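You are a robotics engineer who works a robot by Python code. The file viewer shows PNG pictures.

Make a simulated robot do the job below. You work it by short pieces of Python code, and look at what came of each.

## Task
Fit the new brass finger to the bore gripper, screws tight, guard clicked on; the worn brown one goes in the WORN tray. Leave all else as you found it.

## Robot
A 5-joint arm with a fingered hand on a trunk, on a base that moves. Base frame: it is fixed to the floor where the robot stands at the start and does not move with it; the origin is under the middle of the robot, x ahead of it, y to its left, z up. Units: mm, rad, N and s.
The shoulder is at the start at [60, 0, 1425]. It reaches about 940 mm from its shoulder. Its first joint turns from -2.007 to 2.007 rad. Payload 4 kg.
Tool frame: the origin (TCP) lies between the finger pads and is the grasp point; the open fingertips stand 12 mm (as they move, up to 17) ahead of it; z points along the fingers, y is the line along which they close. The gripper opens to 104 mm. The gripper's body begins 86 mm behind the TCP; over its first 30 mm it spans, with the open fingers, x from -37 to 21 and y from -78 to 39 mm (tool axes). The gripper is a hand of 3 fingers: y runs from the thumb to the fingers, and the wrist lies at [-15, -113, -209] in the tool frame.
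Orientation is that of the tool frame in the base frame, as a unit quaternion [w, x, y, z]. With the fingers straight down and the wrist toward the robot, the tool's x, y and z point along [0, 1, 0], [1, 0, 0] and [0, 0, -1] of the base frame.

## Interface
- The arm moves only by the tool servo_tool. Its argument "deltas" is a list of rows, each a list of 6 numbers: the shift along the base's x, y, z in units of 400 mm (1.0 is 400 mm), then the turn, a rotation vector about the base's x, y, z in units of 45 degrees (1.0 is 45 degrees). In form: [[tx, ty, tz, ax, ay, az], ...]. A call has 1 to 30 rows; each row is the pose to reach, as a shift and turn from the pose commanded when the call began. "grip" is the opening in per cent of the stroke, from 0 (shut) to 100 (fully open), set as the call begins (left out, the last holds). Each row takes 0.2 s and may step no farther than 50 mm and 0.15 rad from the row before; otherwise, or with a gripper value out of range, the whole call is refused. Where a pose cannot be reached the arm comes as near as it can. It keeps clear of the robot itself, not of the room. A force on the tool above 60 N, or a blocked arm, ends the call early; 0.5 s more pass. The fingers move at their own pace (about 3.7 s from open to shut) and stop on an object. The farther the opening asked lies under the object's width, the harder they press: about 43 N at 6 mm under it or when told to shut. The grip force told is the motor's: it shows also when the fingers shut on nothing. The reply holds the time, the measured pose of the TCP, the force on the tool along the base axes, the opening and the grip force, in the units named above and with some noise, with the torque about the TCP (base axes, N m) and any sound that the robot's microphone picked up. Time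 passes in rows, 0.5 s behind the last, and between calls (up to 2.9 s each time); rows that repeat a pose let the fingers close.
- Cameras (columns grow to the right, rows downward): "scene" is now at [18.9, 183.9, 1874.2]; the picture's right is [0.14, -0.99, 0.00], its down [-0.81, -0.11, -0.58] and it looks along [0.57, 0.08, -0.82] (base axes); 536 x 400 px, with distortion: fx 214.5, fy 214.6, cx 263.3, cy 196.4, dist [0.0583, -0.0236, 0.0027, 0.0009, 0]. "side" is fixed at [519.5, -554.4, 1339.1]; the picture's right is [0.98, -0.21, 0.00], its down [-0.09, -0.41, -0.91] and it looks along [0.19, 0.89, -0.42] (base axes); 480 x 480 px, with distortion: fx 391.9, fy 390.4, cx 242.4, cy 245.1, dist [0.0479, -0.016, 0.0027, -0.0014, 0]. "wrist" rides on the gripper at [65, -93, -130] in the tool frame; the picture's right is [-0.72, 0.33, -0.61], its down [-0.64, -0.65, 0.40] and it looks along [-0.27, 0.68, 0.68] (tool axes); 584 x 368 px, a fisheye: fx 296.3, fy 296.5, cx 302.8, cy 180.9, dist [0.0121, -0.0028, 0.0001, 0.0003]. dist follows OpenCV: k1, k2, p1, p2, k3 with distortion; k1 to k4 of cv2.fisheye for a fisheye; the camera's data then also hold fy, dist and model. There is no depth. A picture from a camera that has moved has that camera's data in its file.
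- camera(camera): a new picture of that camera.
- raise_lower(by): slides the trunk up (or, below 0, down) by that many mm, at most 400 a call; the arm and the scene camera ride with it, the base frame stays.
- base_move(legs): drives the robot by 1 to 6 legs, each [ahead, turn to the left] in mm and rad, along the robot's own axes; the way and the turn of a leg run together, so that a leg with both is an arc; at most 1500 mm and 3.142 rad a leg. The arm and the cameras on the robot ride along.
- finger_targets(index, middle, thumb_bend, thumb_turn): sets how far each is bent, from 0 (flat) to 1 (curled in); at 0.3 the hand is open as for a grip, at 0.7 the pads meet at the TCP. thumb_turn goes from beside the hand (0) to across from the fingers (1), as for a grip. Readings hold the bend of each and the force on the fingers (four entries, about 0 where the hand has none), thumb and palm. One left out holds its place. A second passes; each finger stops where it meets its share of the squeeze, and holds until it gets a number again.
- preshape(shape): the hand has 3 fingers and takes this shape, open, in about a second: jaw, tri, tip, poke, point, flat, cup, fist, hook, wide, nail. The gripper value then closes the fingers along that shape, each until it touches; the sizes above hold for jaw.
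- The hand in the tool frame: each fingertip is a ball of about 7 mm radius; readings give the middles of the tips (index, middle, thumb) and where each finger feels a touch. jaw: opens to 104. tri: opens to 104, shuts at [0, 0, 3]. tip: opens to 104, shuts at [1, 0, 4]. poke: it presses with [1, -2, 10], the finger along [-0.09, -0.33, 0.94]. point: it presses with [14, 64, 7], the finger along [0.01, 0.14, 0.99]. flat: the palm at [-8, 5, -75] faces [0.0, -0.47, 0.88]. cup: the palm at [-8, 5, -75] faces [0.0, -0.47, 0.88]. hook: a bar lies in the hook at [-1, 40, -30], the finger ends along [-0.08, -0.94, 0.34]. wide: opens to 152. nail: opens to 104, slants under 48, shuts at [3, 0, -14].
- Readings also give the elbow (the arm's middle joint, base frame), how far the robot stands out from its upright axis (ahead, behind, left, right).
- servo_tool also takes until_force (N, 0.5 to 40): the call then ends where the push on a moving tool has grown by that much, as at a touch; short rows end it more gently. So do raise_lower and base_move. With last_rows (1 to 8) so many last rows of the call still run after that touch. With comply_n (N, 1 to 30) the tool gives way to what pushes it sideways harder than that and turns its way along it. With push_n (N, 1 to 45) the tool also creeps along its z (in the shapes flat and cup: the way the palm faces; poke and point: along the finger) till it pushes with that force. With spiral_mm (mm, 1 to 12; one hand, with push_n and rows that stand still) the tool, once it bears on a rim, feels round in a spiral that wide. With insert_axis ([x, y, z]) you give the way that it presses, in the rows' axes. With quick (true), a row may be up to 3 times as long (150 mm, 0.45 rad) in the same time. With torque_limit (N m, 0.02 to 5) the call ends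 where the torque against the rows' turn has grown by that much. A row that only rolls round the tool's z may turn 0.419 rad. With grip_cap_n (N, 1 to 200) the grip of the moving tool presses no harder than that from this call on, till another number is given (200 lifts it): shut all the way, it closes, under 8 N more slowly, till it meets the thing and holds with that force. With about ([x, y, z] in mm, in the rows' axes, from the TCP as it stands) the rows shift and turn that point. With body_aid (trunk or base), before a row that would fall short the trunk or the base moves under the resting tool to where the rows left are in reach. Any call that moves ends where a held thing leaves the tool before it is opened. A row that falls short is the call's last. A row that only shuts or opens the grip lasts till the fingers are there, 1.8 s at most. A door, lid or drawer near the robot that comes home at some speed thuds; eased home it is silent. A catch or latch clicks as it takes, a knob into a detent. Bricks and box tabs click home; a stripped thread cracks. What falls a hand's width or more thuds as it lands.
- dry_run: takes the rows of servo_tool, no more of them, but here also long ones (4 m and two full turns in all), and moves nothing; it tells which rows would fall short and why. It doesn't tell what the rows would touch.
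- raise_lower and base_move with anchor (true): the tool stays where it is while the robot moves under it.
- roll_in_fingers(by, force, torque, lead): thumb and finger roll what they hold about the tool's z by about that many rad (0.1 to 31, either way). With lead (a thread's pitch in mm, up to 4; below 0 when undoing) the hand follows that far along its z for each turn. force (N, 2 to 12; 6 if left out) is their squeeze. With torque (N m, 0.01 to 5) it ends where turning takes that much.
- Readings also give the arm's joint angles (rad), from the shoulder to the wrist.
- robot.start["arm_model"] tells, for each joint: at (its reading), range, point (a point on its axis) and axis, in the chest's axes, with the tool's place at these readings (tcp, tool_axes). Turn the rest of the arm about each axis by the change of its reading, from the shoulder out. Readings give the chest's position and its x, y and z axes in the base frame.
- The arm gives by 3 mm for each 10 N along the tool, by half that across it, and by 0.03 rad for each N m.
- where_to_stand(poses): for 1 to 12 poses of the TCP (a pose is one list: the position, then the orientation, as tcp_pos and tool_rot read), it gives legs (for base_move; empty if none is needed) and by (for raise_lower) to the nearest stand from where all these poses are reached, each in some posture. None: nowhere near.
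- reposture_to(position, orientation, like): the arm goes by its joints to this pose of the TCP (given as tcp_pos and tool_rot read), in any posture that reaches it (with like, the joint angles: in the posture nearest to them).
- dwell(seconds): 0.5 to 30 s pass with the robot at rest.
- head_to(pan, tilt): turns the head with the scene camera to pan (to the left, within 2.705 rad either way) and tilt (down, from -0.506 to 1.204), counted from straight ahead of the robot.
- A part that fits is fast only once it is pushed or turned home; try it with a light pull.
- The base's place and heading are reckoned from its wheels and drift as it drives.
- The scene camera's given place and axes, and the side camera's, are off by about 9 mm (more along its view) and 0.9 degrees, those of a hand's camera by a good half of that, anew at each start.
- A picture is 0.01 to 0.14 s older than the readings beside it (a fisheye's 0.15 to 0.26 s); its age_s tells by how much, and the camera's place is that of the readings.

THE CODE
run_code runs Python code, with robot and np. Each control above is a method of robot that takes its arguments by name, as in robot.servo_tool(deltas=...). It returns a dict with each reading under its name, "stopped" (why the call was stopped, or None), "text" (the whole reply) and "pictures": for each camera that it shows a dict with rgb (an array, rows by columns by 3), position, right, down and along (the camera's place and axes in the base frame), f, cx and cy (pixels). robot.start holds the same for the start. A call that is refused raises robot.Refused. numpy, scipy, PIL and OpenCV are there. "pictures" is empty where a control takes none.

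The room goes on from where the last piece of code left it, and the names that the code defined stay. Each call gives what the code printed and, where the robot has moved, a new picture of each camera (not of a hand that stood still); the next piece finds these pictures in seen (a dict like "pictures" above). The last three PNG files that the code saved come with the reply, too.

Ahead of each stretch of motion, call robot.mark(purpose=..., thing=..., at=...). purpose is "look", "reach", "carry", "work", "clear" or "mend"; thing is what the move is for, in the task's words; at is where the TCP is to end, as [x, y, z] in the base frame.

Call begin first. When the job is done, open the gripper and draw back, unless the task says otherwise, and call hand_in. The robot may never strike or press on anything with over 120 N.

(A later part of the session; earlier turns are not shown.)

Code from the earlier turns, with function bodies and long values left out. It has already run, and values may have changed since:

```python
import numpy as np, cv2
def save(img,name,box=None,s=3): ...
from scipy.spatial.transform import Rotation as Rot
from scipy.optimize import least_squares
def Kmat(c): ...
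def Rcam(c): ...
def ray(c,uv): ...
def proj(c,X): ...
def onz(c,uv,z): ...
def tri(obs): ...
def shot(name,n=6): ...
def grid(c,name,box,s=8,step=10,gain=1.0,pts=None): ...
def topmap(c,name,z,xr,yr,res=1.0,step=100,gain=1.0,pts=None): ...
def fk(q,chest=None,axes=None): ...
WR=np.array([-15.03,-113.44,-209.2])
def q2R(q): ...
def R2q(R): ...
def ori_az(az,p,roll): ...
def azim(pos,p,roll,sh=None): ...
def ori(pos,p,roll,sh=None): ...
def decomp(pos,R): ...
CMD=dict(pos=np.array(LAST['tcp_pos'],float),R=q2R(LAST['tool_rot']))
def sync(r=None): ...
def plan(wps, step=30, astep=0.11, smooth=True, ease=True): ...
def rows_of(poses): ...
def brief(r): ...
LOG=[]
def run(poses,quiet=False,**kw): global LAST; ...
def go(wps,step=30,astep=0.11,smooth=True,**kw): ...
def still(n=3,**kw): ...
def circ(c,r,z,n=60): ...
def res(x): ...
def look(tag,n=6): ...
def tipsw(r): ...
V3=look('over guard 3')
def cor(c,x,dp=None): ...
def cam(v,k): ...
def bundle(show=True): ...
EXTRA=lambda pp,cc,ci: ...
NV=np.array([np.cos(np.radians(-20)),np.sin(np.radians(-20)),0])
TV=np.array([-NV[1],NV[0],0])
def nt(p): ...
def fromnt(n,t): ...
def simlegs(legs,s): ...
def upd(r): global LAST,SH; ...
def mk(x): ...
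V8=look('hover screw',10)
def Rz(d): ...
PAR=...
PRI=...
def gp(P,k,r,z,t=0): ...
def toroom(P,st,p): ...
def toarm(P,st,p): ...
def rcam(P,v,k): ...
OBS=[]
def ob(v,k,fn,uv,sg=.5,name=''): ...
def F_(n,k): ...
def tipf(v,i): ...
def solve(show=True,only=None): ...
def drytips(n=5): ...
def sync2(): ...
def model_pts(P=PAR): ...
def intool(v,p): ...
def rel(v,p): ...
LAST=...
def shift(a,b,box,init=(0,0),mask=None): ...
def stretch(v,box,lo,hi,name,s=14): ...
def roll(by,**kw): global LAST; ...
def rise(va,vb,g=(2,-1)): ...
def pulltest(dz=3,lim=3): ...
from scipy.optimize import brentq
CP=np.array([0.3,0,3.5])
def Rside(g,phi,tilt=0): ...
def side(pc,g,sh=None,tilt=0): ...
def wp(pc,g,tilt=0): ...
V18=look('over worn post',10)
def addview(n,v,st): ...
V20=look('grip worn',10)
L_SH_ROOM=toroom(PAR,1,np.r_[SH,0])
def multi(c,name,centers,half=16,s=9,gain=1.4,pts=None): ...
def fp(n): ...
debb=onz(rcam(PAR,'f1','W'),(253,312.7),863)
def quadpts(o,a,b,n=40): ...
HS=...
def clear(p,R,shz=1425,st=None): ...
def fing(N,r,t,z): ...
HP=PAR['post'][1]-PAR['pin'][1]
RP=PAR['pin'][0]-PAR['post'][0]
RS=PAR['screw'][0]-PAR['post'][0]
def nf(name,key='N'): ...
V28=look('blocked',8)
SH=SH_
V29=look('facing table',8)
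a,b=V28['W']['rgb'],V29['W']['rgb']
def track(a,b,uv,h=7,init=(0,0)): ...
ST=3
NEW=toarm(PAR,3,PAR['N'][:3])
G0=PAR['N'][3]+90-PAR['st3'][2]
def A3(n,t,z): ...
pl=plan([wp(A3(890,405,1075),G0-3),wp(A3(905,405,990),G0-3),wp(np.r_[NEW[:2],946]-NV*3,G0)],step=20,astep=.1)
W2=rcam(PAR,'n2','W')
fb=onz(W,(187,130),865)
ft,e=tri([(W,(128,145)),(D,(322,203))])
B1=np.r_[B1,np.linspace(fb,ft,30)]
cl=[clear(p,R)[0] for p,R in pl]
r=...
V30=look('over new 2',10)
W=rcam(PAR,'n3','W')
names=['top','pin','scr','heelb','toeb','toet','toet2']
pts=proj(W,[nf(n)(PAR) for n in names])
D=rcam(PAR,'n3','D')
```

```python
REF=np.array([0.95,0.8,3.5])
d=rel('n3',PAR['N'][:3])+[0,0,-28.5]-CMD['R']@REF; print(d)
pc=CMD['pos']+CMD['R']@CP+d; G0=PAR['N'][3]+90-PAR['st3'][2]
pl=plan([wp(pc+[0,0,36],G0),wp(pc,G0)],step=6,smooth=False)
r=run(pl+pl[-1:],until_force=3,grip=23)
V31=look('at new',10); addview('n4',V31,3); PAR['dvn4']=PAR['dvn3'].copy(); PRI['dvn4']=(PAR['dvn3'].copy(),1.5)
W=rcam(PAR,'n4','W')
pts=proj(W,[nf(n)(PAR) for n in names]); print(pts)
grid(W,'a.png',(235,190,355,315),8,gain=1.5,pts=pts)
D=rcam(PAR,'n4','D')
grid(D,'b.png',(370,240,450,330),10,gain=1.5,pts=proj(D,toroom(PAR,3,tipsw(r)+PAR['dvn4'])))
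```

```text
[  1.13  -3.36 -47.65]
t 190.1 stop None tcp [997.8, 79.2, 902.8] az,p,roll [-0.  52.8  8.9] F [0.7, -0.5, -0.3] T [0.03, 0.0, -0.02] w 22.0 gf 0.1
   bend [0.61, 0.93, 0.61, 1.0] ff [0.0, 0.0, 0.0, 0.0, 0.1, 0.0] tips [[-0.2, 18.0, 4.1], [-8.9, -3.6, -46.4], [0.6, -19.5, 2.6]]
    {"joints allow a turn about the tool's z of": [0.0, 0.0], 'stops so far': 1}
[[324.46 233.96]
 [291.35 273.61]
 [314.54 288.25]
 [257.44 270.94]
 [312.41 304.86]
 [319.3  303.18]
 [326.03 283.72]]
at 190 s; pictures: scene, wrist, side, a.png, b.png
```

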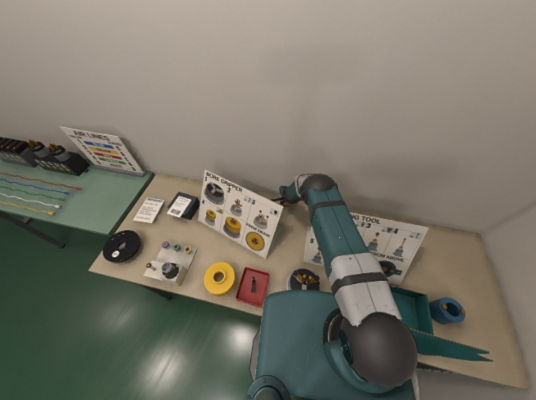

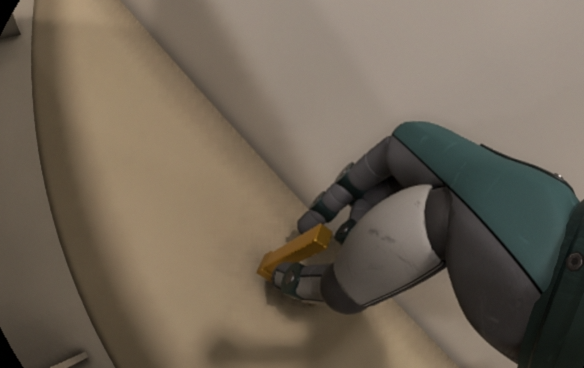

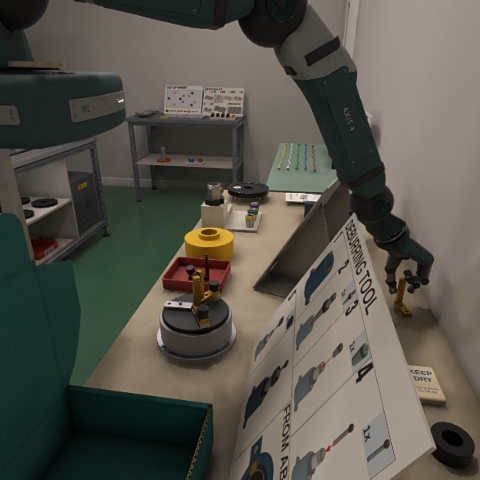

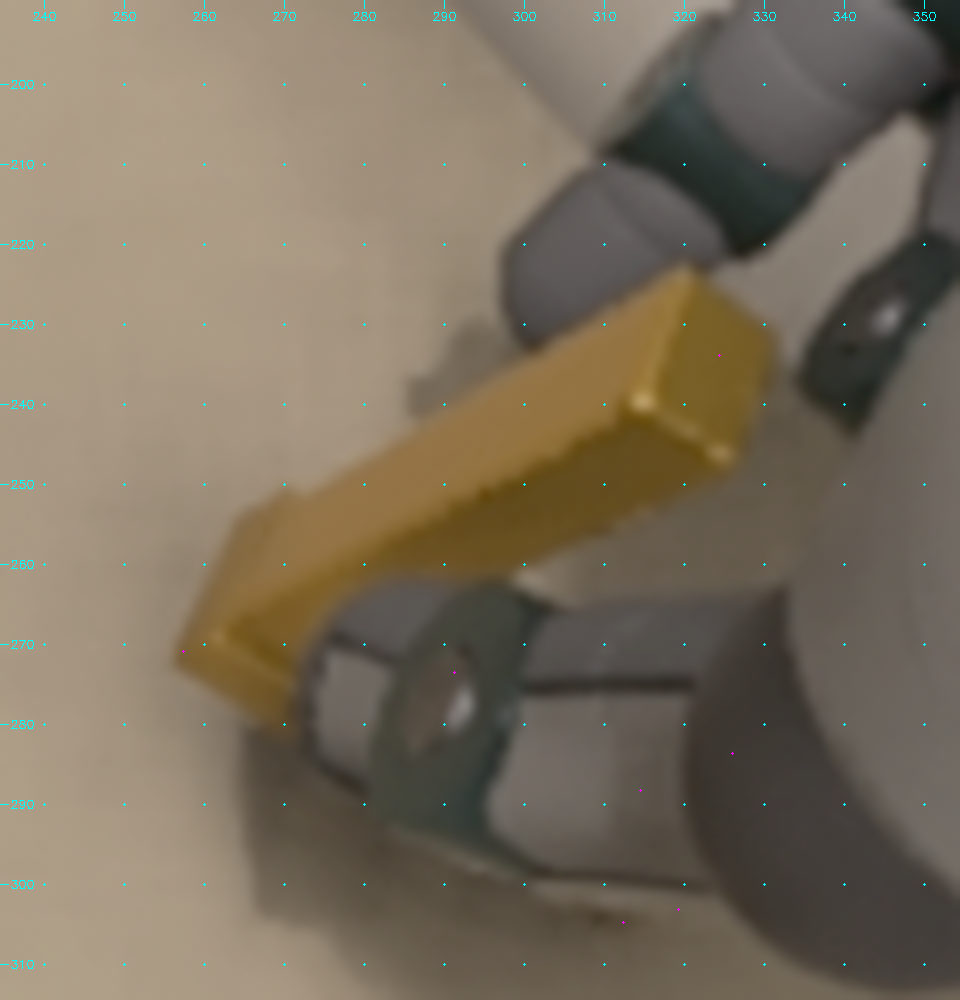

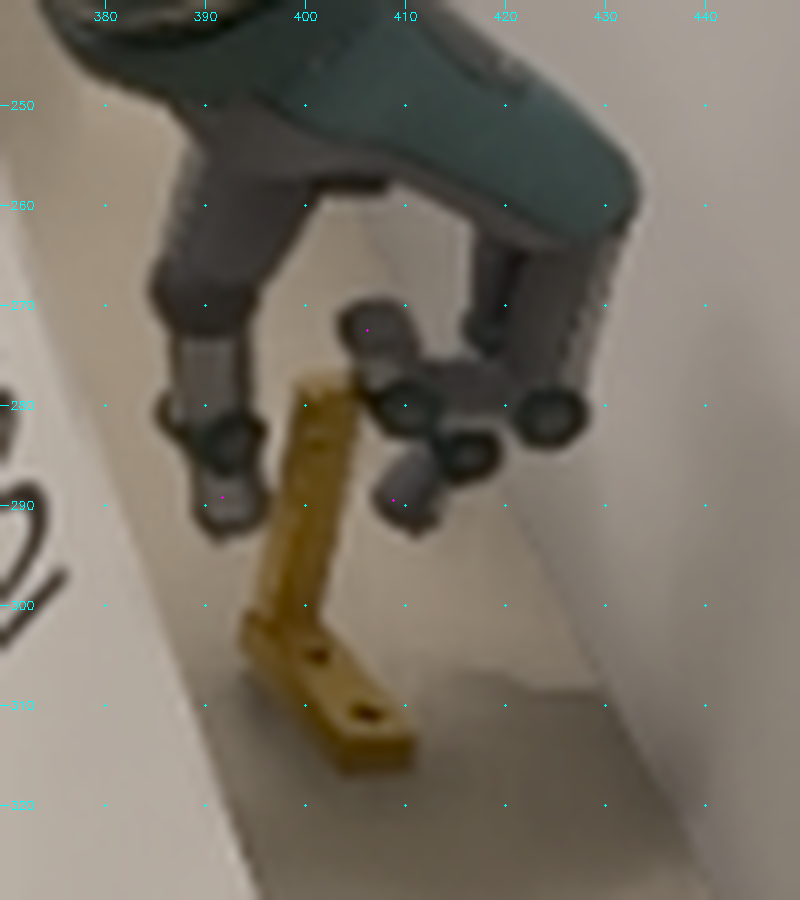

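```python
r=still(6,grip=0,grip_cap_n=14)
V32=look('new gripped',6)
if min(r['finger forces'][0],r['finger forces'][4])>8:
    G1=brentq(lambda g:side(pc-TV*6,g)[2]-21.5,G0-30,G0); print(G0,G1)
    robot.mark(purpose='carry',thing='new brass finger',at=[562,56,975])
    pl=plan([wp(pc+[0,0,2.0],G0-3),wp(pc-TV*6+[0,0,2.0],G1)],step=6,astep=.06,smooth=False)
    r=run(pl,quiet=True)
    p=CMD['pos'].copy(); R=CMD['R'].copy()
    r=run([(p+[0,0,-z],R) for z in (.8,1.6,2.4,3.2,4)],until_force=2.5)
    if r['stopped']: sync2(); CMD['R']=R.copy()
V33=look('new pivoted',10); addview('n5',V33,3)
grid(V32['W'],'a.png',(235,190,355,315),6,gain=1.5)
grid(V33['W'],'b.png',(235,190,355,315),8,gain=1.5)
grid(V20['W'],'c.png',(235,190,355,315),8,gain=1.8)
```

```text
t 192.4 stop None tcp [997.8, 78.8, 902.5] az,p,roll [-0.  52.8  8.9] F [0.4, -0.1, -0.4] T [0.01, 0.0, 0.0] w 6.7 gf 13.8
   bend [0.67, 1.0, 0.67, 1.0] ff [13.1, 0.0, 0.1, 0.0, 13.0, 0.0] tips [[1.7, 10.1, 3.8], [-9.2, -2.9, -56.8], [0.0, -11.0, 2.8]]
    {'mean force': [-0.05, -0.06, 0.23], 'touch': [[2.1, 6.1, 3.5], None, [0.7, -5.9, 3.0]], "joints allow a turn about the tool's z of": [0.0, 0.0], 'stops so far': 1}
-6.975363103278169 -27.590424366826067
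t 196.4 stop stopped in row 5: the force on the tool changed by as much as was asked; the commanded pose now lies on the row's line, as far along as the tool got tcp [995.0, 71.5, 901.2] az,p,roll [-1.7 48.2 33.3] F [0.6, -0.3, 0.9] T [-0.03, -0.04, 0.02] w 6.5 gf 13.6
   bend [0.67, 1.0, 0.67, 1.0] ff [14.0, 0.0, 0.1, 0.0, 13.8, 0.1] tips [[2.7, 10.0, 3.6], [-9.1, -2.5, -59.5], [2.4, -11.1, 3.7]]
    {'touch': [[3.1, 5.3, 4.0], None, [2.8, -6.4, 2.5]], "joints allow a turn about the tool's z of": [0.0, 0.0], 'stops so far': 1, 'stopped in row 5': "the force on the tool changed by as much as was asked; the commanded pose now lies on the row's line, as far along as the tool got"}
at 196 s; pictures: scene, wrist, side, a.png, b.png, c.png
```

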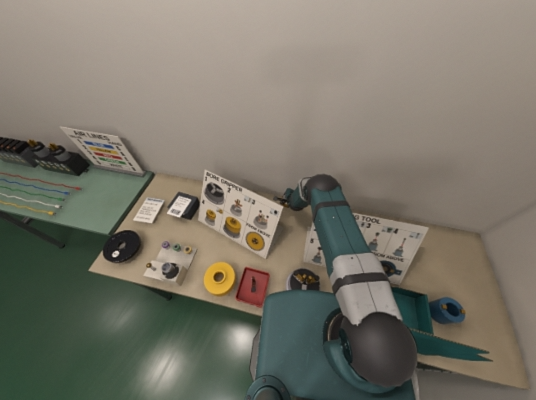

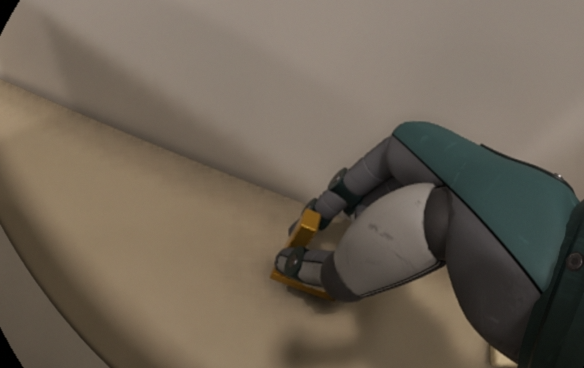

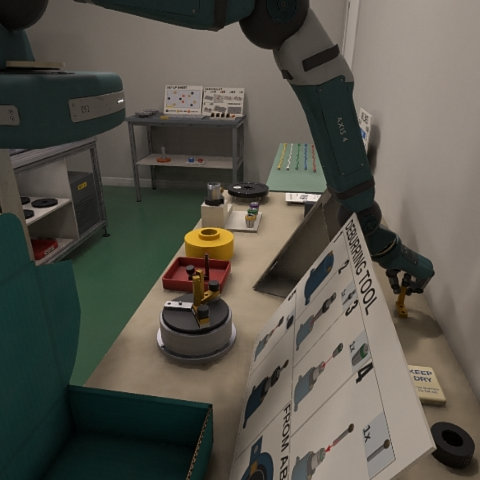

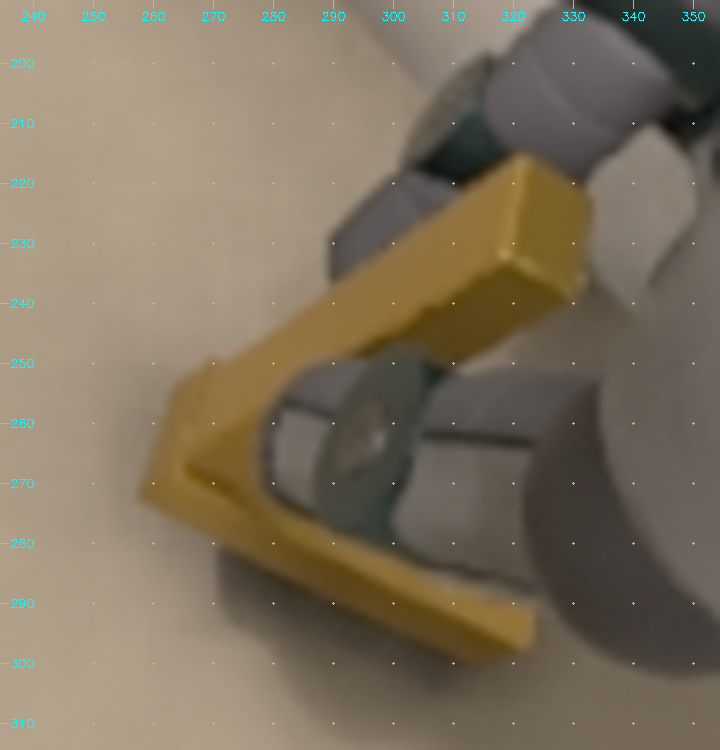

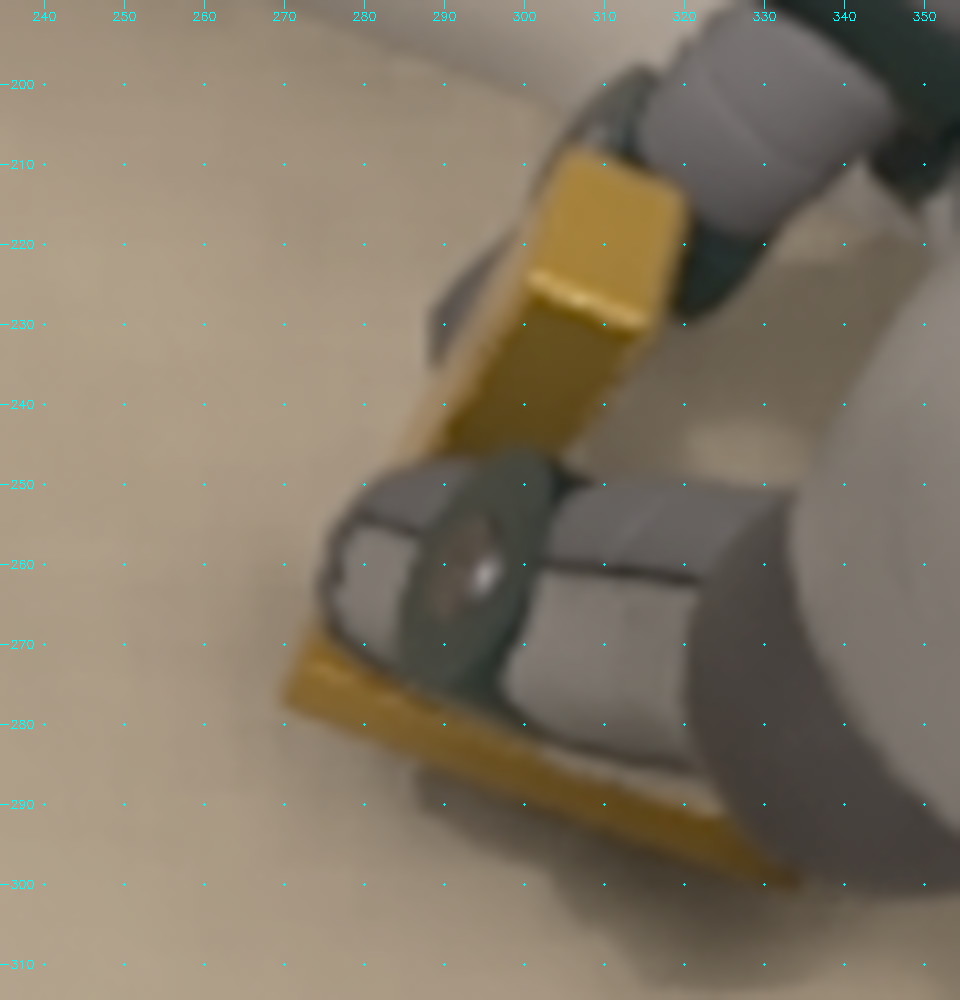

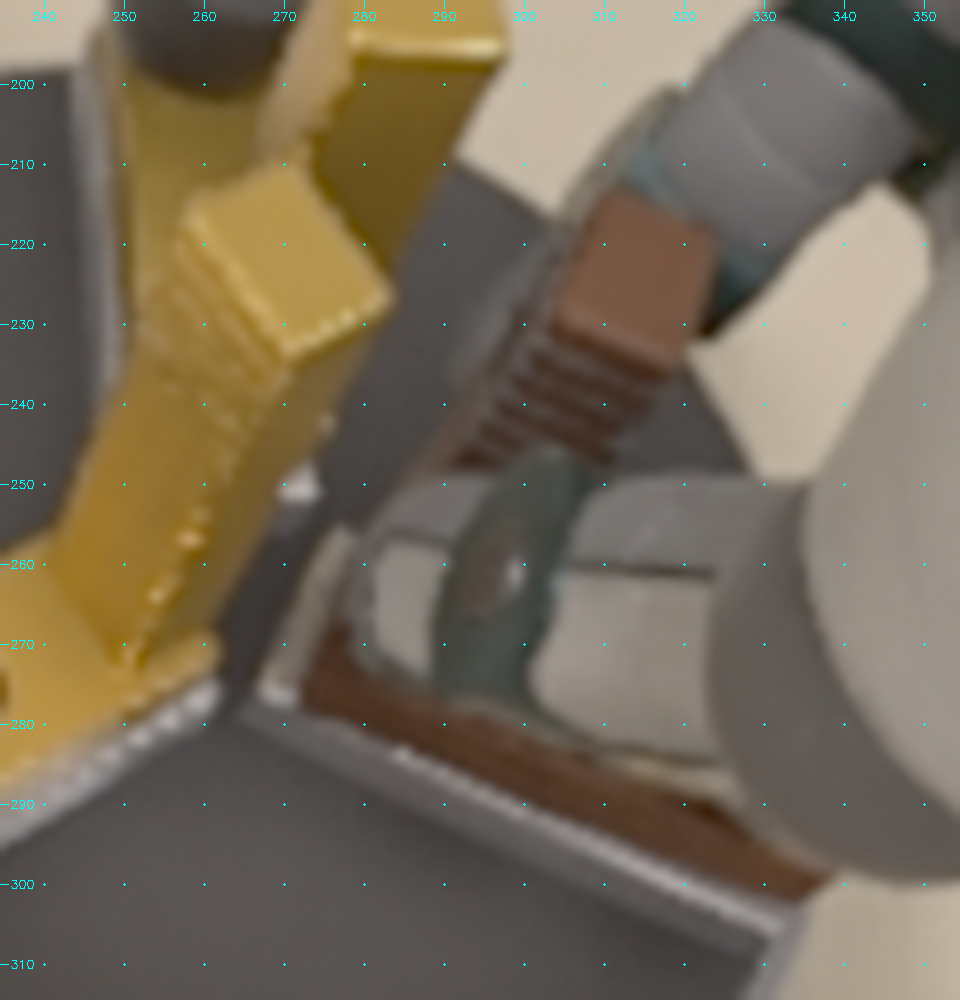

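```python
p=CMD['pos'].copy(); R=CMD['R'].copy(); _,PI2,RO2=decomp(p,R); print(PI2,RO2); NEW_FLAT=dict(p=p.copy(),R=R.copy())
r=still(3,grip_cap_n=38,quiet=True)
V34=look('new firm',8)
pl=plan([(p+[0,0,8],PI2,RO2),(p-TV*12-NV*3+[0,0,40],PI2,RO2)],step=8)
r=run(pl+pl[-1:])
V35=look('new lifted',10); addview('n6',V35,3)
grid(V34['W'],'a.png',(255,195,345,315),9,step=5,gain=1.5)
grid(V35['W'],'b.png',(255,195,345,315),9,step=5,gain=1.5)
grid(V35['D'],'c.png',(370,230,450,330),10,gain=1.5)
```

```text
47.99660532576316 33.21220092030701
t 199.2 stop None tcp [987.5, 61.0, 940.7] az,p,roll [-2.7 47.9 33. ] F [-0.4, -0.2, -0.1] T [-0.02, 0.0, 0.01] w 10.1 gf 38.7
   bend [0.75, 1.0, 0.85, 0.94] ff [48.5, 0.0, 0.0, 0.0, 48.9, 0.0] tips [[3.5, -6.0, -2.3], [-7.7, -2.5, -59.4], [27.1, 10.4, -8.5]]
    {'touch': [[7.4, 8.9, -19.2], None, [18.7, 1.6, -15.1]], "joints allow a turn about the tool's z of": [0.0, 0.0], 'stops so far': 1}
at 199 s; pictures: scene, wrist, side, a.png, b.png, c.png
```

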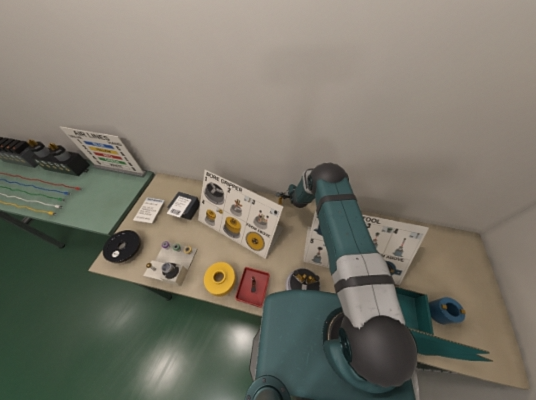

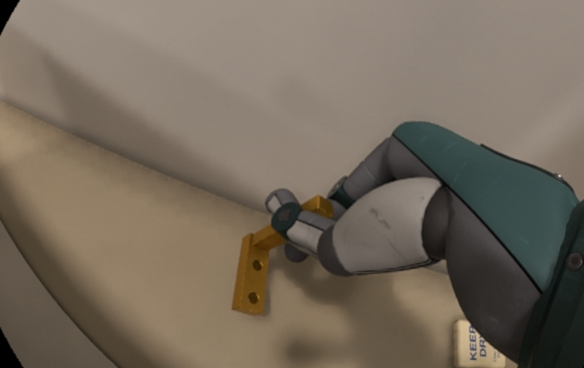

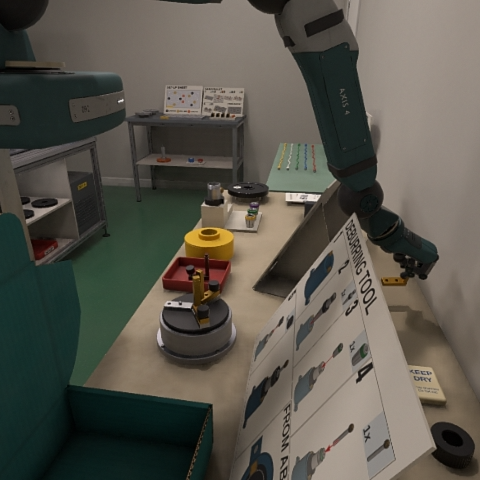

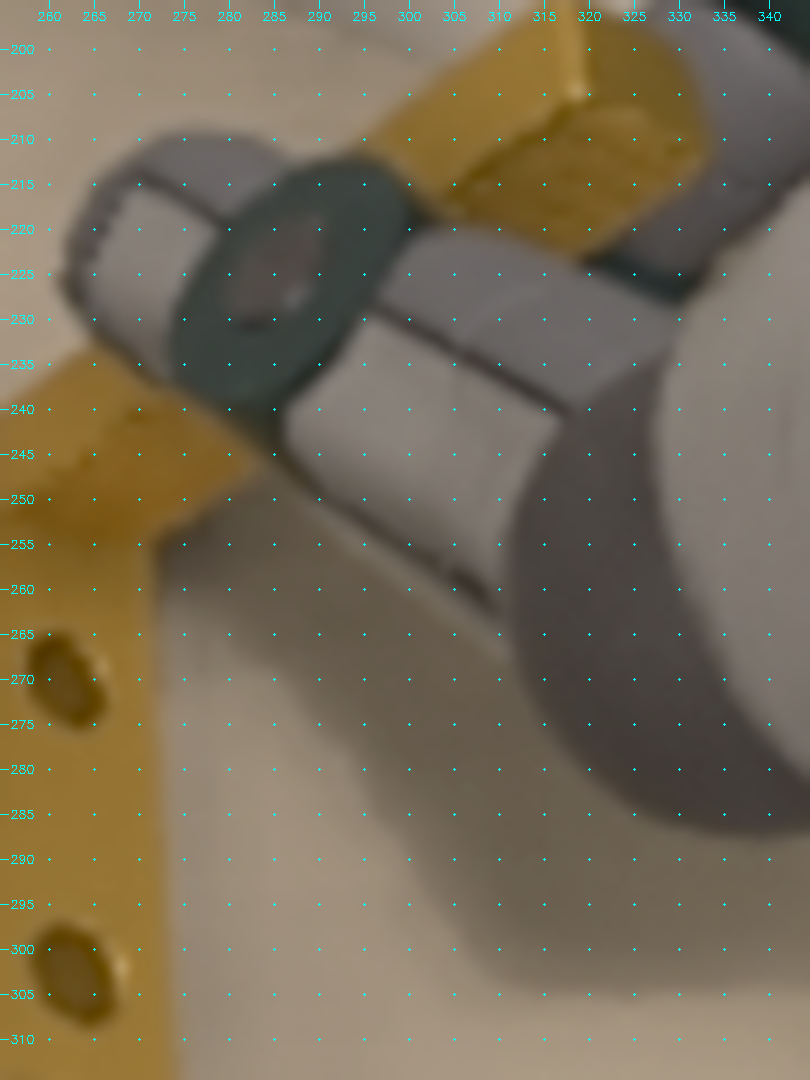

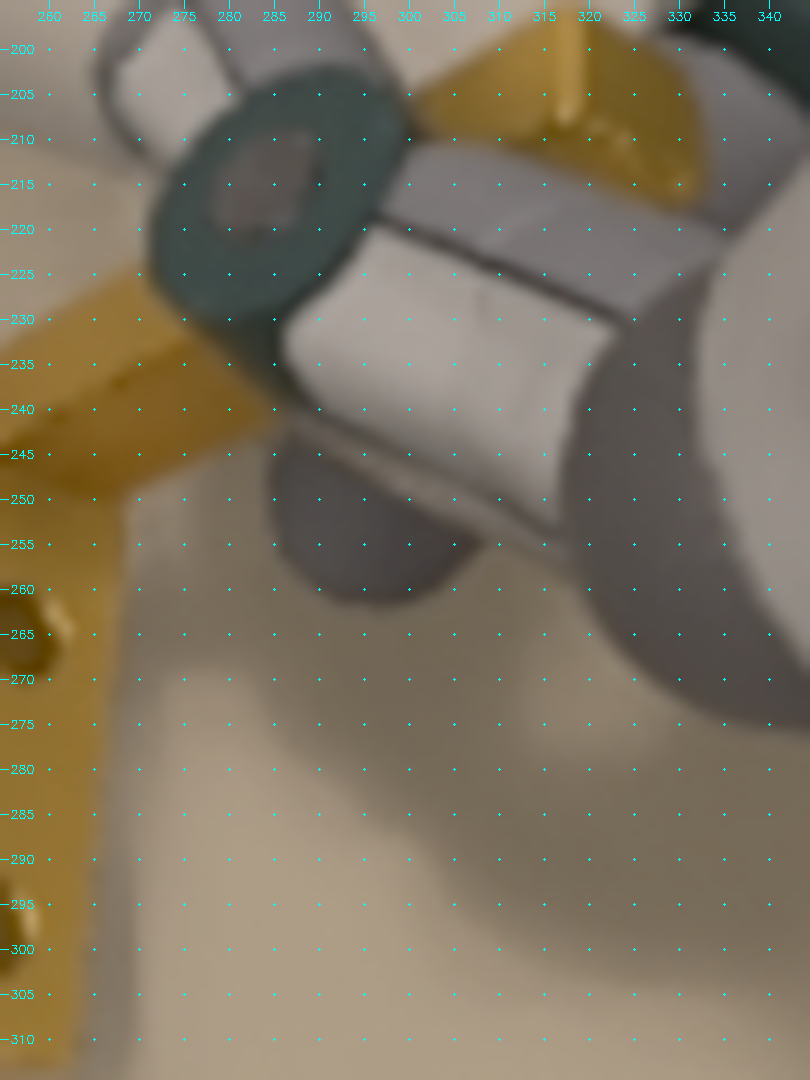

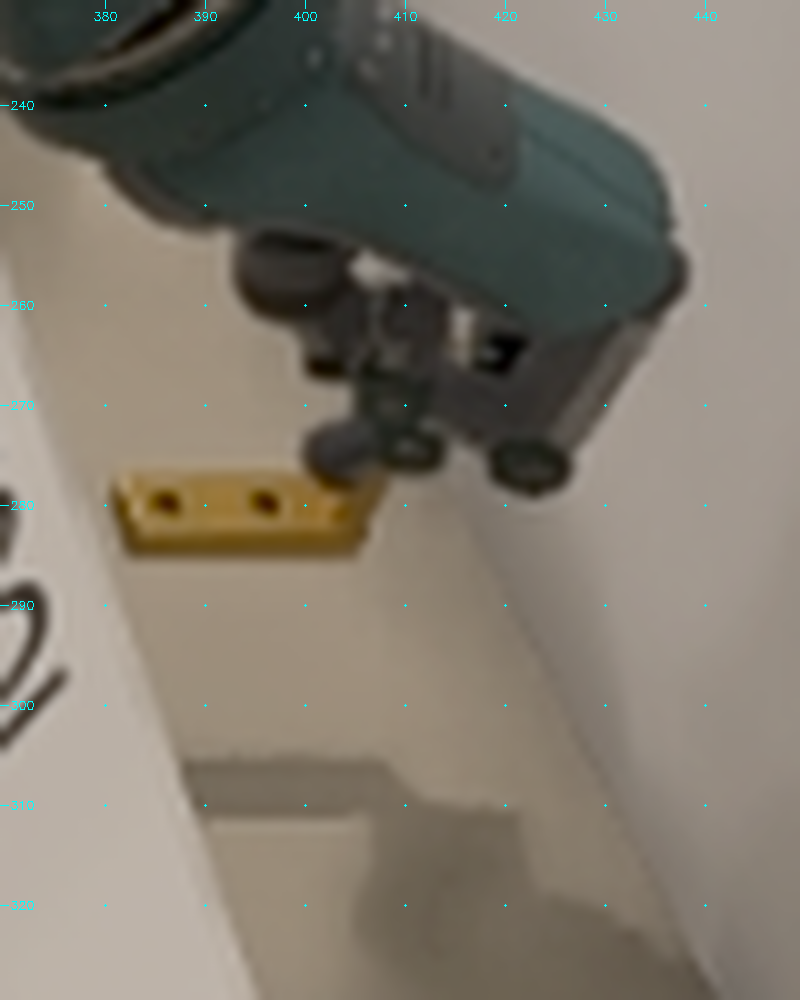

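```python
brief(LOG[-2])
grid(V35['W'],'a.png',(220,180,345,325),8,step=5,gain=1.5)
```

```text
t 197.5 stop None tcp [994.3, 72.3, 899.6] az,p,roll [-1.6 48.2 33.4] F [1.6, 0.1, -0.7] T [-0.03, -0.03, 0.02] w 6.2 gf 38.2
   bend [0.75, 1.0, 0.77, 0.88] ff [56.3, 0.0, 0.0, 0.0, 56.7, 0.1] tips [[4.3, -5.8, -3.7], [-7.7, -2.5, -59.4], [26.2, 7.7, -7.2]]
    {'mean force': [0.37, -0.19, 0.27], 'touch': [[7.7, 9.7, -20.5], None, [18.8, 2.0, -15.1]], "joints allow a turn about the tool's z of": [0.0, 0.0], 'stops so far': 1}
at 199 s; pictures: a.png
```

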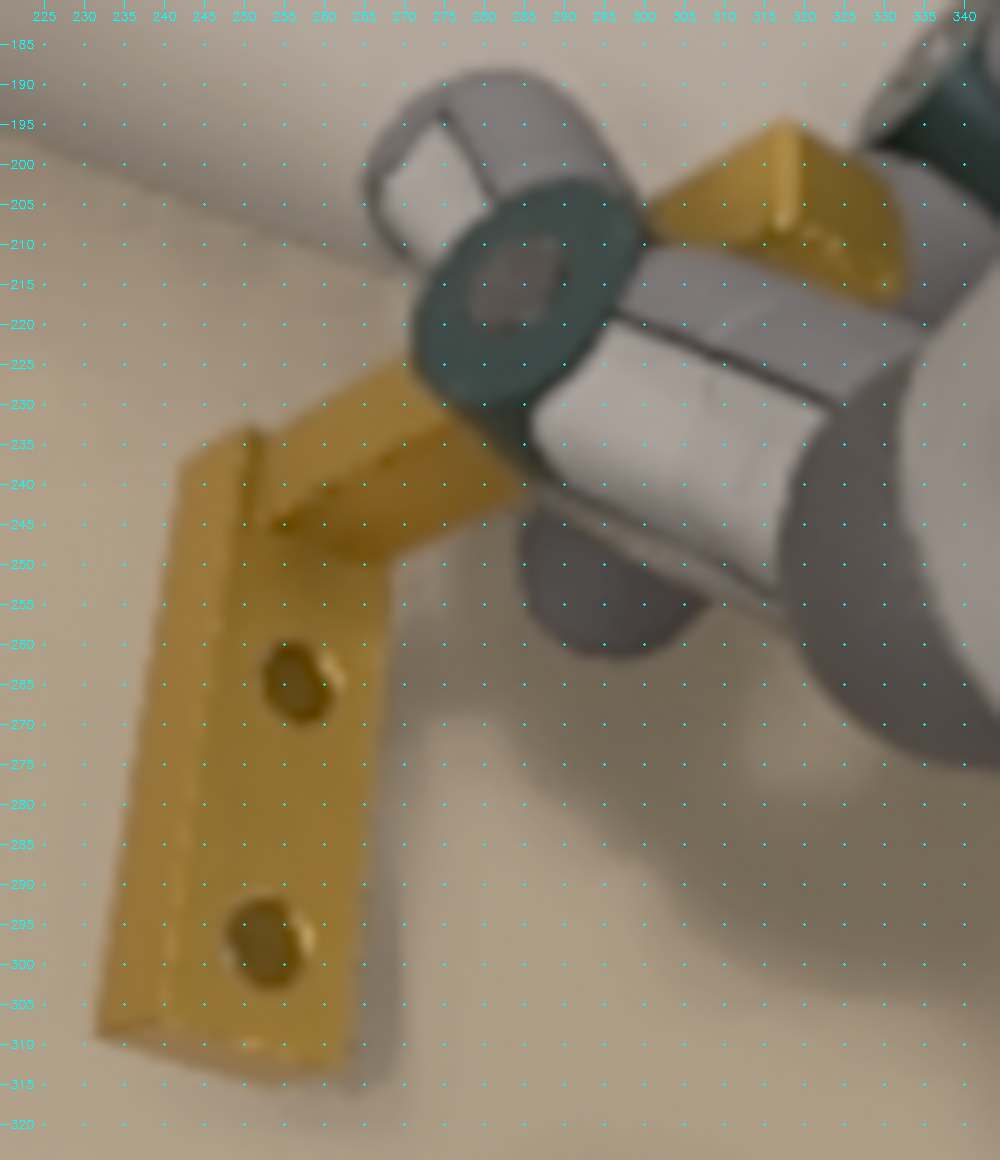

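```python
def toolcam(v):
    c=cor(v['W'],PAR['W']); R=q2R(v['r']['tool_rot']); c['position']=(c['position']-v['r']['tcp_pos'])@R
    for a in('right','down','along'): c[a]=c[a]@R
    return c
cs=[toolcam(v) for v in (V3,V8,V18,V20,V30,V31,V35)]
TC=dict(cs[0]); 
for a in('position','right','down','along'): TC[a]=np.mean([c[a] for c in cs],0)
print(TC['position'],np.std([c['position'] for c in cs],0))
r0,r1,hw,th=PAR['dim']; PA,PB=4.3,6.0
MP=dict(top=(0,0,0),pin=(RP,0,-HP),scr=(RS,0,-HP),heelb=(r0,-hw,-HP-th),heelt=(r0,-hw,-HP),toeb=(r1,-hw,-HP-th),toet=(r1,-hw,-HP),toet2=(r1,hw,-HP),toeb2=(r1,hw,-HP-th),heelb2=(r0,hw,-HP-th),
  t00=(-PA,-PB,0),t10=(PA,-PB,0),t11=(PA,PB,0),t01=(-PA,PB,0))
MP={k:np.array(v,float) for k,v in MP.items()}
def fitpose(o,x0,extra=None):
    def f(x):
        R=Rot.from_rotvec(x[3:]).as_matrix(); e=[(proj(TC,x[:3]+R@MP[n])-uv)/sg for n,uv,sg in o]
        if extra: e+=extra(x[:3],R)
        return np.concatenate(e)
    s=least_squares(f,x0,loss='soft_l1'); print('res',s.fun); return s.x[:3],Rot.from_rotvec(s.x[3:]).as_matrix()
Rt=q2R(V35['r']['tool_rot']); PAR['dvn6']=PAR['dvn3'].copy(); D=rcam(PAR,'n6','D')
def ex(t,R): return [(proj(D,toroom(PAR,3,V35['r']['tcp_pos']+PAR['dvn6']+Rt@(t+R@MP[n])))-uv)/1.0 for n,uv in (('pin',(396,279.8)),('scr',(386,279.8)))]
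tH,RH=fitpose([('pin',(257,264.7),.5),('scr',(253,297.5),.5),('heelb',(242,237.5),.7),('heelt',(251,232.3),.8),('toeb',(231.2,309.2),.6),('toet',(240,307),.8),('toet2',(262.5,312.8),.8),('toeb2',(253,315.2),1.5),('t00',(317.7,194),.7),('t10',(317.5,208),1)],np.r_[10,5,-25,Rot.from_matrix(Rt.T@Rz(170)).as_rotvec()],ex)
print('top',tH,'up in world',Rt@RH[:,2],'foot',Rt@RH[:,0])
def upright(RH,x0=(45,20)):
    s=least_squares(lambda x:(ori_az(0,*x)@RH[:,2])[:2],x0); R=ori_az(0,*s.x); f=R@RH[:,0]
    return s.x[0],s.x[1],np.degrees(np.arctan2(f[1],f[0]))
pu,ru,fu=upright(RH); print('pitch, roll, foot dir rel. azimuth',pu,ru,fu)
R=ori_az(0,pu,ru); print('foot bottom rel tcp',R@(tH+RH@[0,0,-HP-th]),'tips',np.array(V35['r']['fingertips'])@R.T,'cam',R@TC['position'],'wrist',R@WR)
```

```text
[  69.07  -90.42 -132.13] [0.72 1.58 0.86]
res [-0.56  1.32 -0.03 -0.12  0.63 -0.81 -1.46  0.13  0.59 -1.05 -0.72 -0.87  0.91  0.75  1.22  0.17 -0.06  0.29  0.17 -0.12 -0.9  -0.19 -0.65 -0.25]
top [ 11.93   8.11 -31.55] up in world [-0.07 -0.42  0.9 ] foot [-0.98  0.18  0.01]
pitch, roll, foot dir rel. azimuth 44.755117203342415 -3.6940649144412405 -160.92323758650602
foot bottom rel tcp [  2.92  13.55 -33.97] tips [[ -6.42   3.27   1.26]
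 [-10.7   -5.51  58.73]
 [  7.82  27.91   8.64]] cam [-111.58   69.39  114.62] wrist [-141.65  -12.73  191.4 ]
at 199 s; pictures: none, as the robot has not moved
```

```python
G_=PAR['G']
B3=np.r_[np.concatenate([circ(G_,19,z,24) for z in (960,980,1000)]),circ(G_,65,925,60),circ(G_,76,872,60),np.concatenate([circ(gp(PAR,k,*PAR['screw']),10,959,12) for k in (1,2)]),circ(PAR['p_wtop'],8,931,8)]
B4=np.r_[np.linspace(onz(rcam(PAR,'c1','W'),(219,179),864),PAR['p_cardc'],30),np.linspace(onz(rcam(PAR,'c1','W'),(292,221),864),debb,30)]
print([nt(p) for p in B4[[0,29,30,59]]])
def clear2(p,R,shz=1425,st=None):
    st=ST if st is None else st
    o,d=clear(p,R,shz,st)
    o['grip']=min((round(float(np.linalg.norm(B3-toroom(PAR,st,p+R@np.array(c)),axis=1).min()-r)),n) for c,r,n in HS)
    return o,d
SH_=SH.copy()
for n_,t_ in ((640,335),(655,335),(670,335),(655,350),(640,360),(690,335)):
    S_=A3(n_,t_,862); p=S_+[0,-14,34]
    for _ in range(3): R=ori(p,pu,ru); p=S_-R@(tH+RH@[0,0,-HP-th])
    print(n_,t_,'here',clear2(p,R))
    SH=toarm(PAR,3,L_SH_ROOM)[:2]; az=np.degrees(np.arctan2(*(S_[:2]-SH)[::-1]))
    for dg in (0,-26): print('     from L',dg,clear2(*side(S_+[0,0,37],az+dg)[:2]))
    SH=SH_.copy()
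```

```text
[array([773.39, 387.84, 864.  ]), array([591.54, 441.75, 865.81]), array([813.23, 262.31, 864.  ]), array([621.78, 264.8 , 863.  ])]
640 335 here ({'bore': (68, 'knuckles'), 'deb': (42, 'knuckles'), 'wall': (290, 'pip'), 'grip': (13, 'hub2')}, 405)
     from L 0 ({'bore': (36, 'cam'), 'deb': (26, 'pip'), 'wall': (295, 'knuckles'), 'grip': (72, 'palm')}, 643)
     from L -26 ({'bore': (35, 'cam'), 'deb': (19, 'pip'), 'wall': (318, 'pip'), 'grip': (44, 'palm2')}, 630)
655 335 here ({'bore': (69, 'knuckles'), 'deb': (37, 'palm2'), 'wall': (275, 'pip'), 'grip': (23, 'hub')}, 413)
     from L 0 ({'bore': (25, 'cam'), 'deb': (24, 'knuckles'), 'wall': (280, 'knuckles'), 'grip': (82, 'palm')}, 652)
     from L -26 ({'bore': (24, 'cam'), 'deb': (16, 'pip'), 'wall': (303, 'pip'), 'grip': (57, 'knuckles')}, 639)
670 335 here ({'bore': (72, 'knuckles'), 'deb': (30, 'palm2'), 'wall': (260, 'pip'), 'grip': (31, 'hub')}, 421)
     from L 0 ({'bore': (14, 'cam'), 'deb': (23, 'knuckles'), 'wall': (264, 'knuckles'), 'grip': (93, 'hub2')}, 661)
     from L -26 ({'bore': (13, 'cam'), 'deb': (17, 'knuckles'), 'wall': (287, 'pip'), 'grip': (70, 'knuckles')}, 647)
655 350 here ({'bore': (55, 'knuckles'), 'deb': (49, 'palm2'), 'wall': (275, 'pip'), 'grip': (27, 'hub')}, 417)
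     from L 0 ({'bore': (26, 'palm'), 'deb': (39, 'knuckles'), 'wall': (279, 'knuckles'), 'grip': (90, 'palm')}, 642)
     from L -26 ({'bore': (29, 'cam'), 'deb': (31, 'pip'), 'wall': (302, 'pip'), 'grip': (63, 'knuckles')}, 629)
640 360 here ({'bore': (43, 'knuckles'), 'deb': (63, 'palm2'), 'wall': (290, 'pip'), 'grip': (24, 'hub')}, 412)
     from L 0 ({'bore': (29, 'palm'), 'deb': (51, 'knuckles'), 'wall': (294, 'knuckles'), 'grip': (86, 'palm')}, 627)
     from L -26 ({'bore': (31, 'thumb'), 'deb': (43, 'pip'), 'wall': (317, 'pip'), 'grip': (55, 'knuckles')}, 614)
690 335 here ({'bore': (73, 'palm2'), 'deb': (25, 'palm2'), 'wall': (240, 'pip'), 'grip': (44, 'cam')}, 433)
     from L 0 ({'bore': (0, 'cam'), 'deb': (28, 'knuckles'), 'wall': (244, 'knuckles'), 'grip': (104, 'hub2')}, 673)
     from L -26 ({'bore': (-2, 'cam'), 'deb': (10, 'knuckles'), 'wall': (266, 'pip'), 'grip': (83, 'hub2')}, 659)
at 199 s; pictures: none, as the robot has not moved
```

```python
S_=A3(645,355,862); p=S_+[0,-14,34]
for _ in range(3): R=ori(p,pu,ru); p=S_-R@(tH+RH@[0,0,-HP-th])
PS=p.copy()
pl=plan([(A3(897,395,1010),PI2,RO2),(A3(865,375,1075),PI2,26),(A3(745,345,1075),47,12),(PS+[0,0,120],pu,ru),(PS+[0,0,14],pu,ru)],step=26,astep=.09)
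cl=[clear2(p,R)[0] for p,R in pl]; print(len(pl),[min(v for v in c.values()) for c in cl]); t=robot.dry_run(deltas=rows_of(pl))['text']; print(t[:200])
assert min(v[0] for c in cl for v in c.values())>=15 and t.startswith('every')
robot.mark(purpose='mend',thing='new brass finger',at=[float(v) for v in PS])
r=run(pl+pl[-1:])
V36=look('new over S',10); addview('s1',V36,3)
grid(V36['W'],'a.png',(220,180,345,325),8,step=5,gain=1.5,pts=proj(TC,[tH+RH@v for v in MP.values()]))
grid(V36['D'],'b.png',(190,200,310,330),8,gain=1.5)
```

```text
20 [(20, 'pip'), (24, 'pip'), (30, 'pip'), (37, 'pip'), (47, 'pip'), (53, 'hub2'), (55, 'hub2'), (52, 'thumb'), (43, 'thumb'), (44, 'thumb'), (44, 'palm2'), (34, 'knuckles'), (31, 'knuckles'), (35, 'knuckles'), (37, 'pip'), (39, 'pip'), (41, 'knuckles'), (41, 'knuckles'), (41, 'hub2'), (33, 'hub2')]
every row is in reach
fingertips at the last pose, as now bent (base frame): [[714.0, 93.0, 911.0], [711.0, 83.0, 968.0], [726.0, 118.0, 918.0]]
t 203.7 stop None tcp [719.0, 90.5, 908.9] az,p,roll [ 2.8 44.9 -3.5] F [0.6, 1.1, -0.9] T [0.02, -0.02, 0.0] w 10.3 gf 38.1
   bend [0.75, 1.0, 0.85, 0.94] ff [48.3, 0.0, 0.0, 0.1, 49.1, 0.1] tips [[3.5, -6.0, -2.3], [-7.7, -2.5, -59.4], [26.5, 9.8, -9.2]]
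    {'touch': [[8.3, 8.2, -17.8], None, [18.6, 0.9, -16.5]], "joints allow a turn about the tool's z of": [0.0, 0.0], 'stops so far': 1}
at 204 s; pictures: scene, wrist, side, a.png, b.png
```

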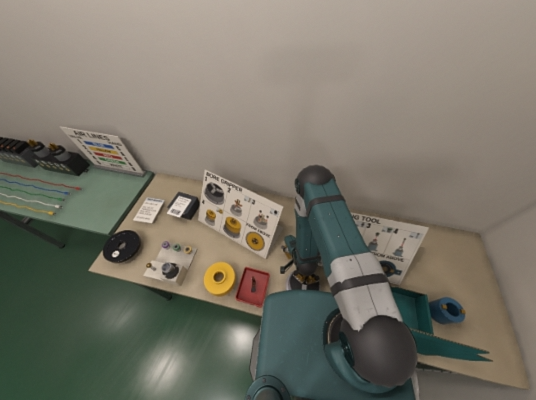

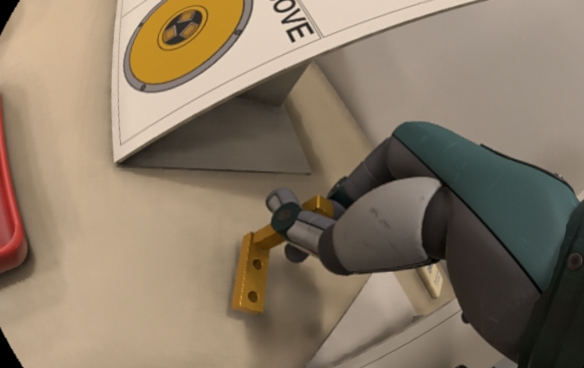

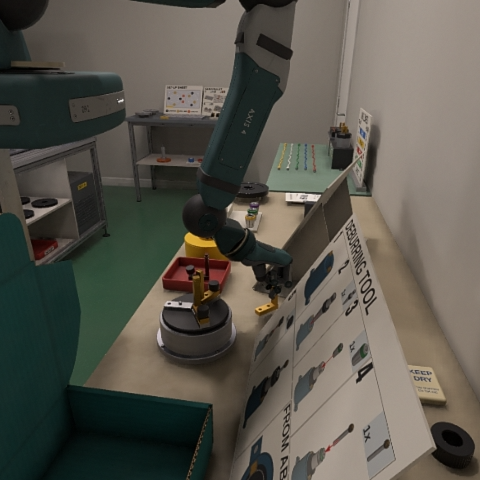

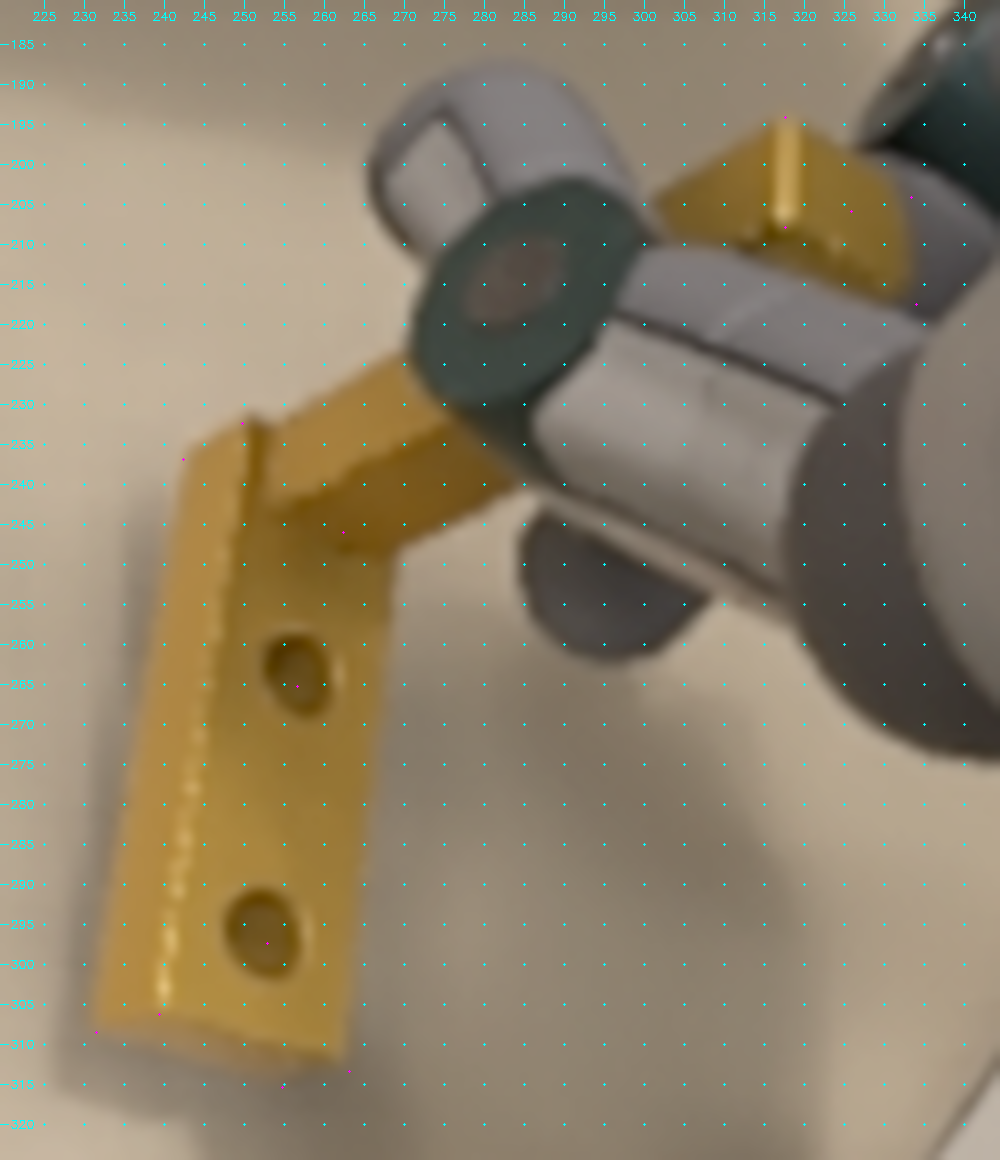

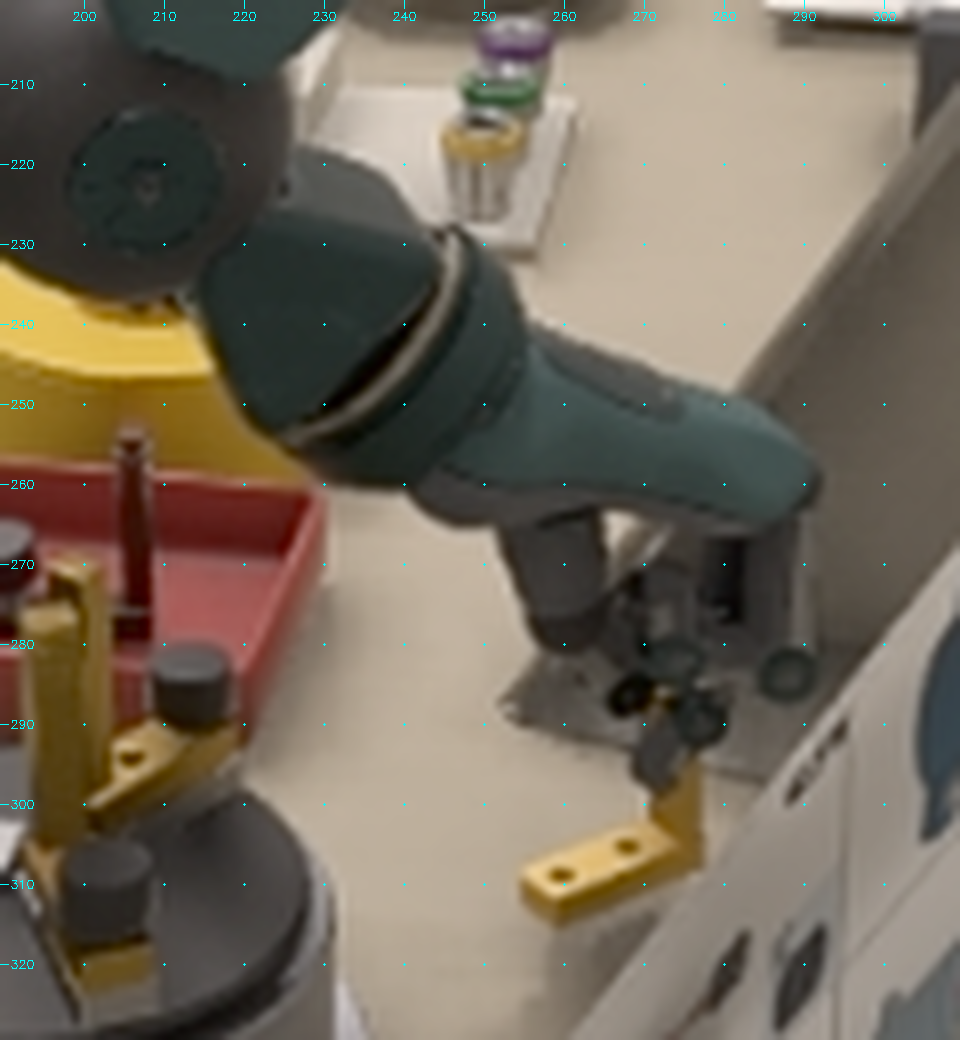

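```python
p=CMD['pos'].copy(); R=CMD['R'].copy()
r=run([(p+[0,0,-z],R) for z in (3,6,8,9.5,11,12,13,14,15,16,17,18,19)],until_force=3)
if r['stopped']: sync2(); CMD['R']=R.copy()
V37=look('new on S',6)
grid(V37['W'],'a.png',(220,180,345,325),6,step=5,gain=1.5,pts=proj(TC,[tH+RH@v for v in MP.values()]))
grid(V37['D'],'b.png',(230,260,310,330),10,gain=1.5)
```

```text
t 206.2 stop stopped in row 10: the force on the tool changed by as much as was asked; the commanded pose now lies on the row's line, as far along as the tool got tcp [720.0, 91.1, 897.1] az,p,roll [ 3.  45.  -3.2] F [-0.2, -0.3, 1.4] T [0.02, 0.05, 0.04] w 10.3 gf 38.3
   bend [0.75, 1.0, 0.86, 0.94] ff [49.1, 0.0, 0.1, 0.1, 49.4, 0.1] tips [[3.7, -6.3, -3.1], [-7.7, -2.5, -59.4], [26.5, 9.8, -9.2]]
    {'touch': [[8.0, 7.4, -19.0], None, [19.3, 1.3, -16.4]], "joints allow a turn about the tool's z of": [0.0, 0.0], 'stops so far': 1, 'stopped in row 10': "the force on the tool changed by as much as was asked; the commanded pose now lies on the row's line, as far along as the tool got"}
at 206 s; pictures: scene, wrist, side, a.png, b.png
```

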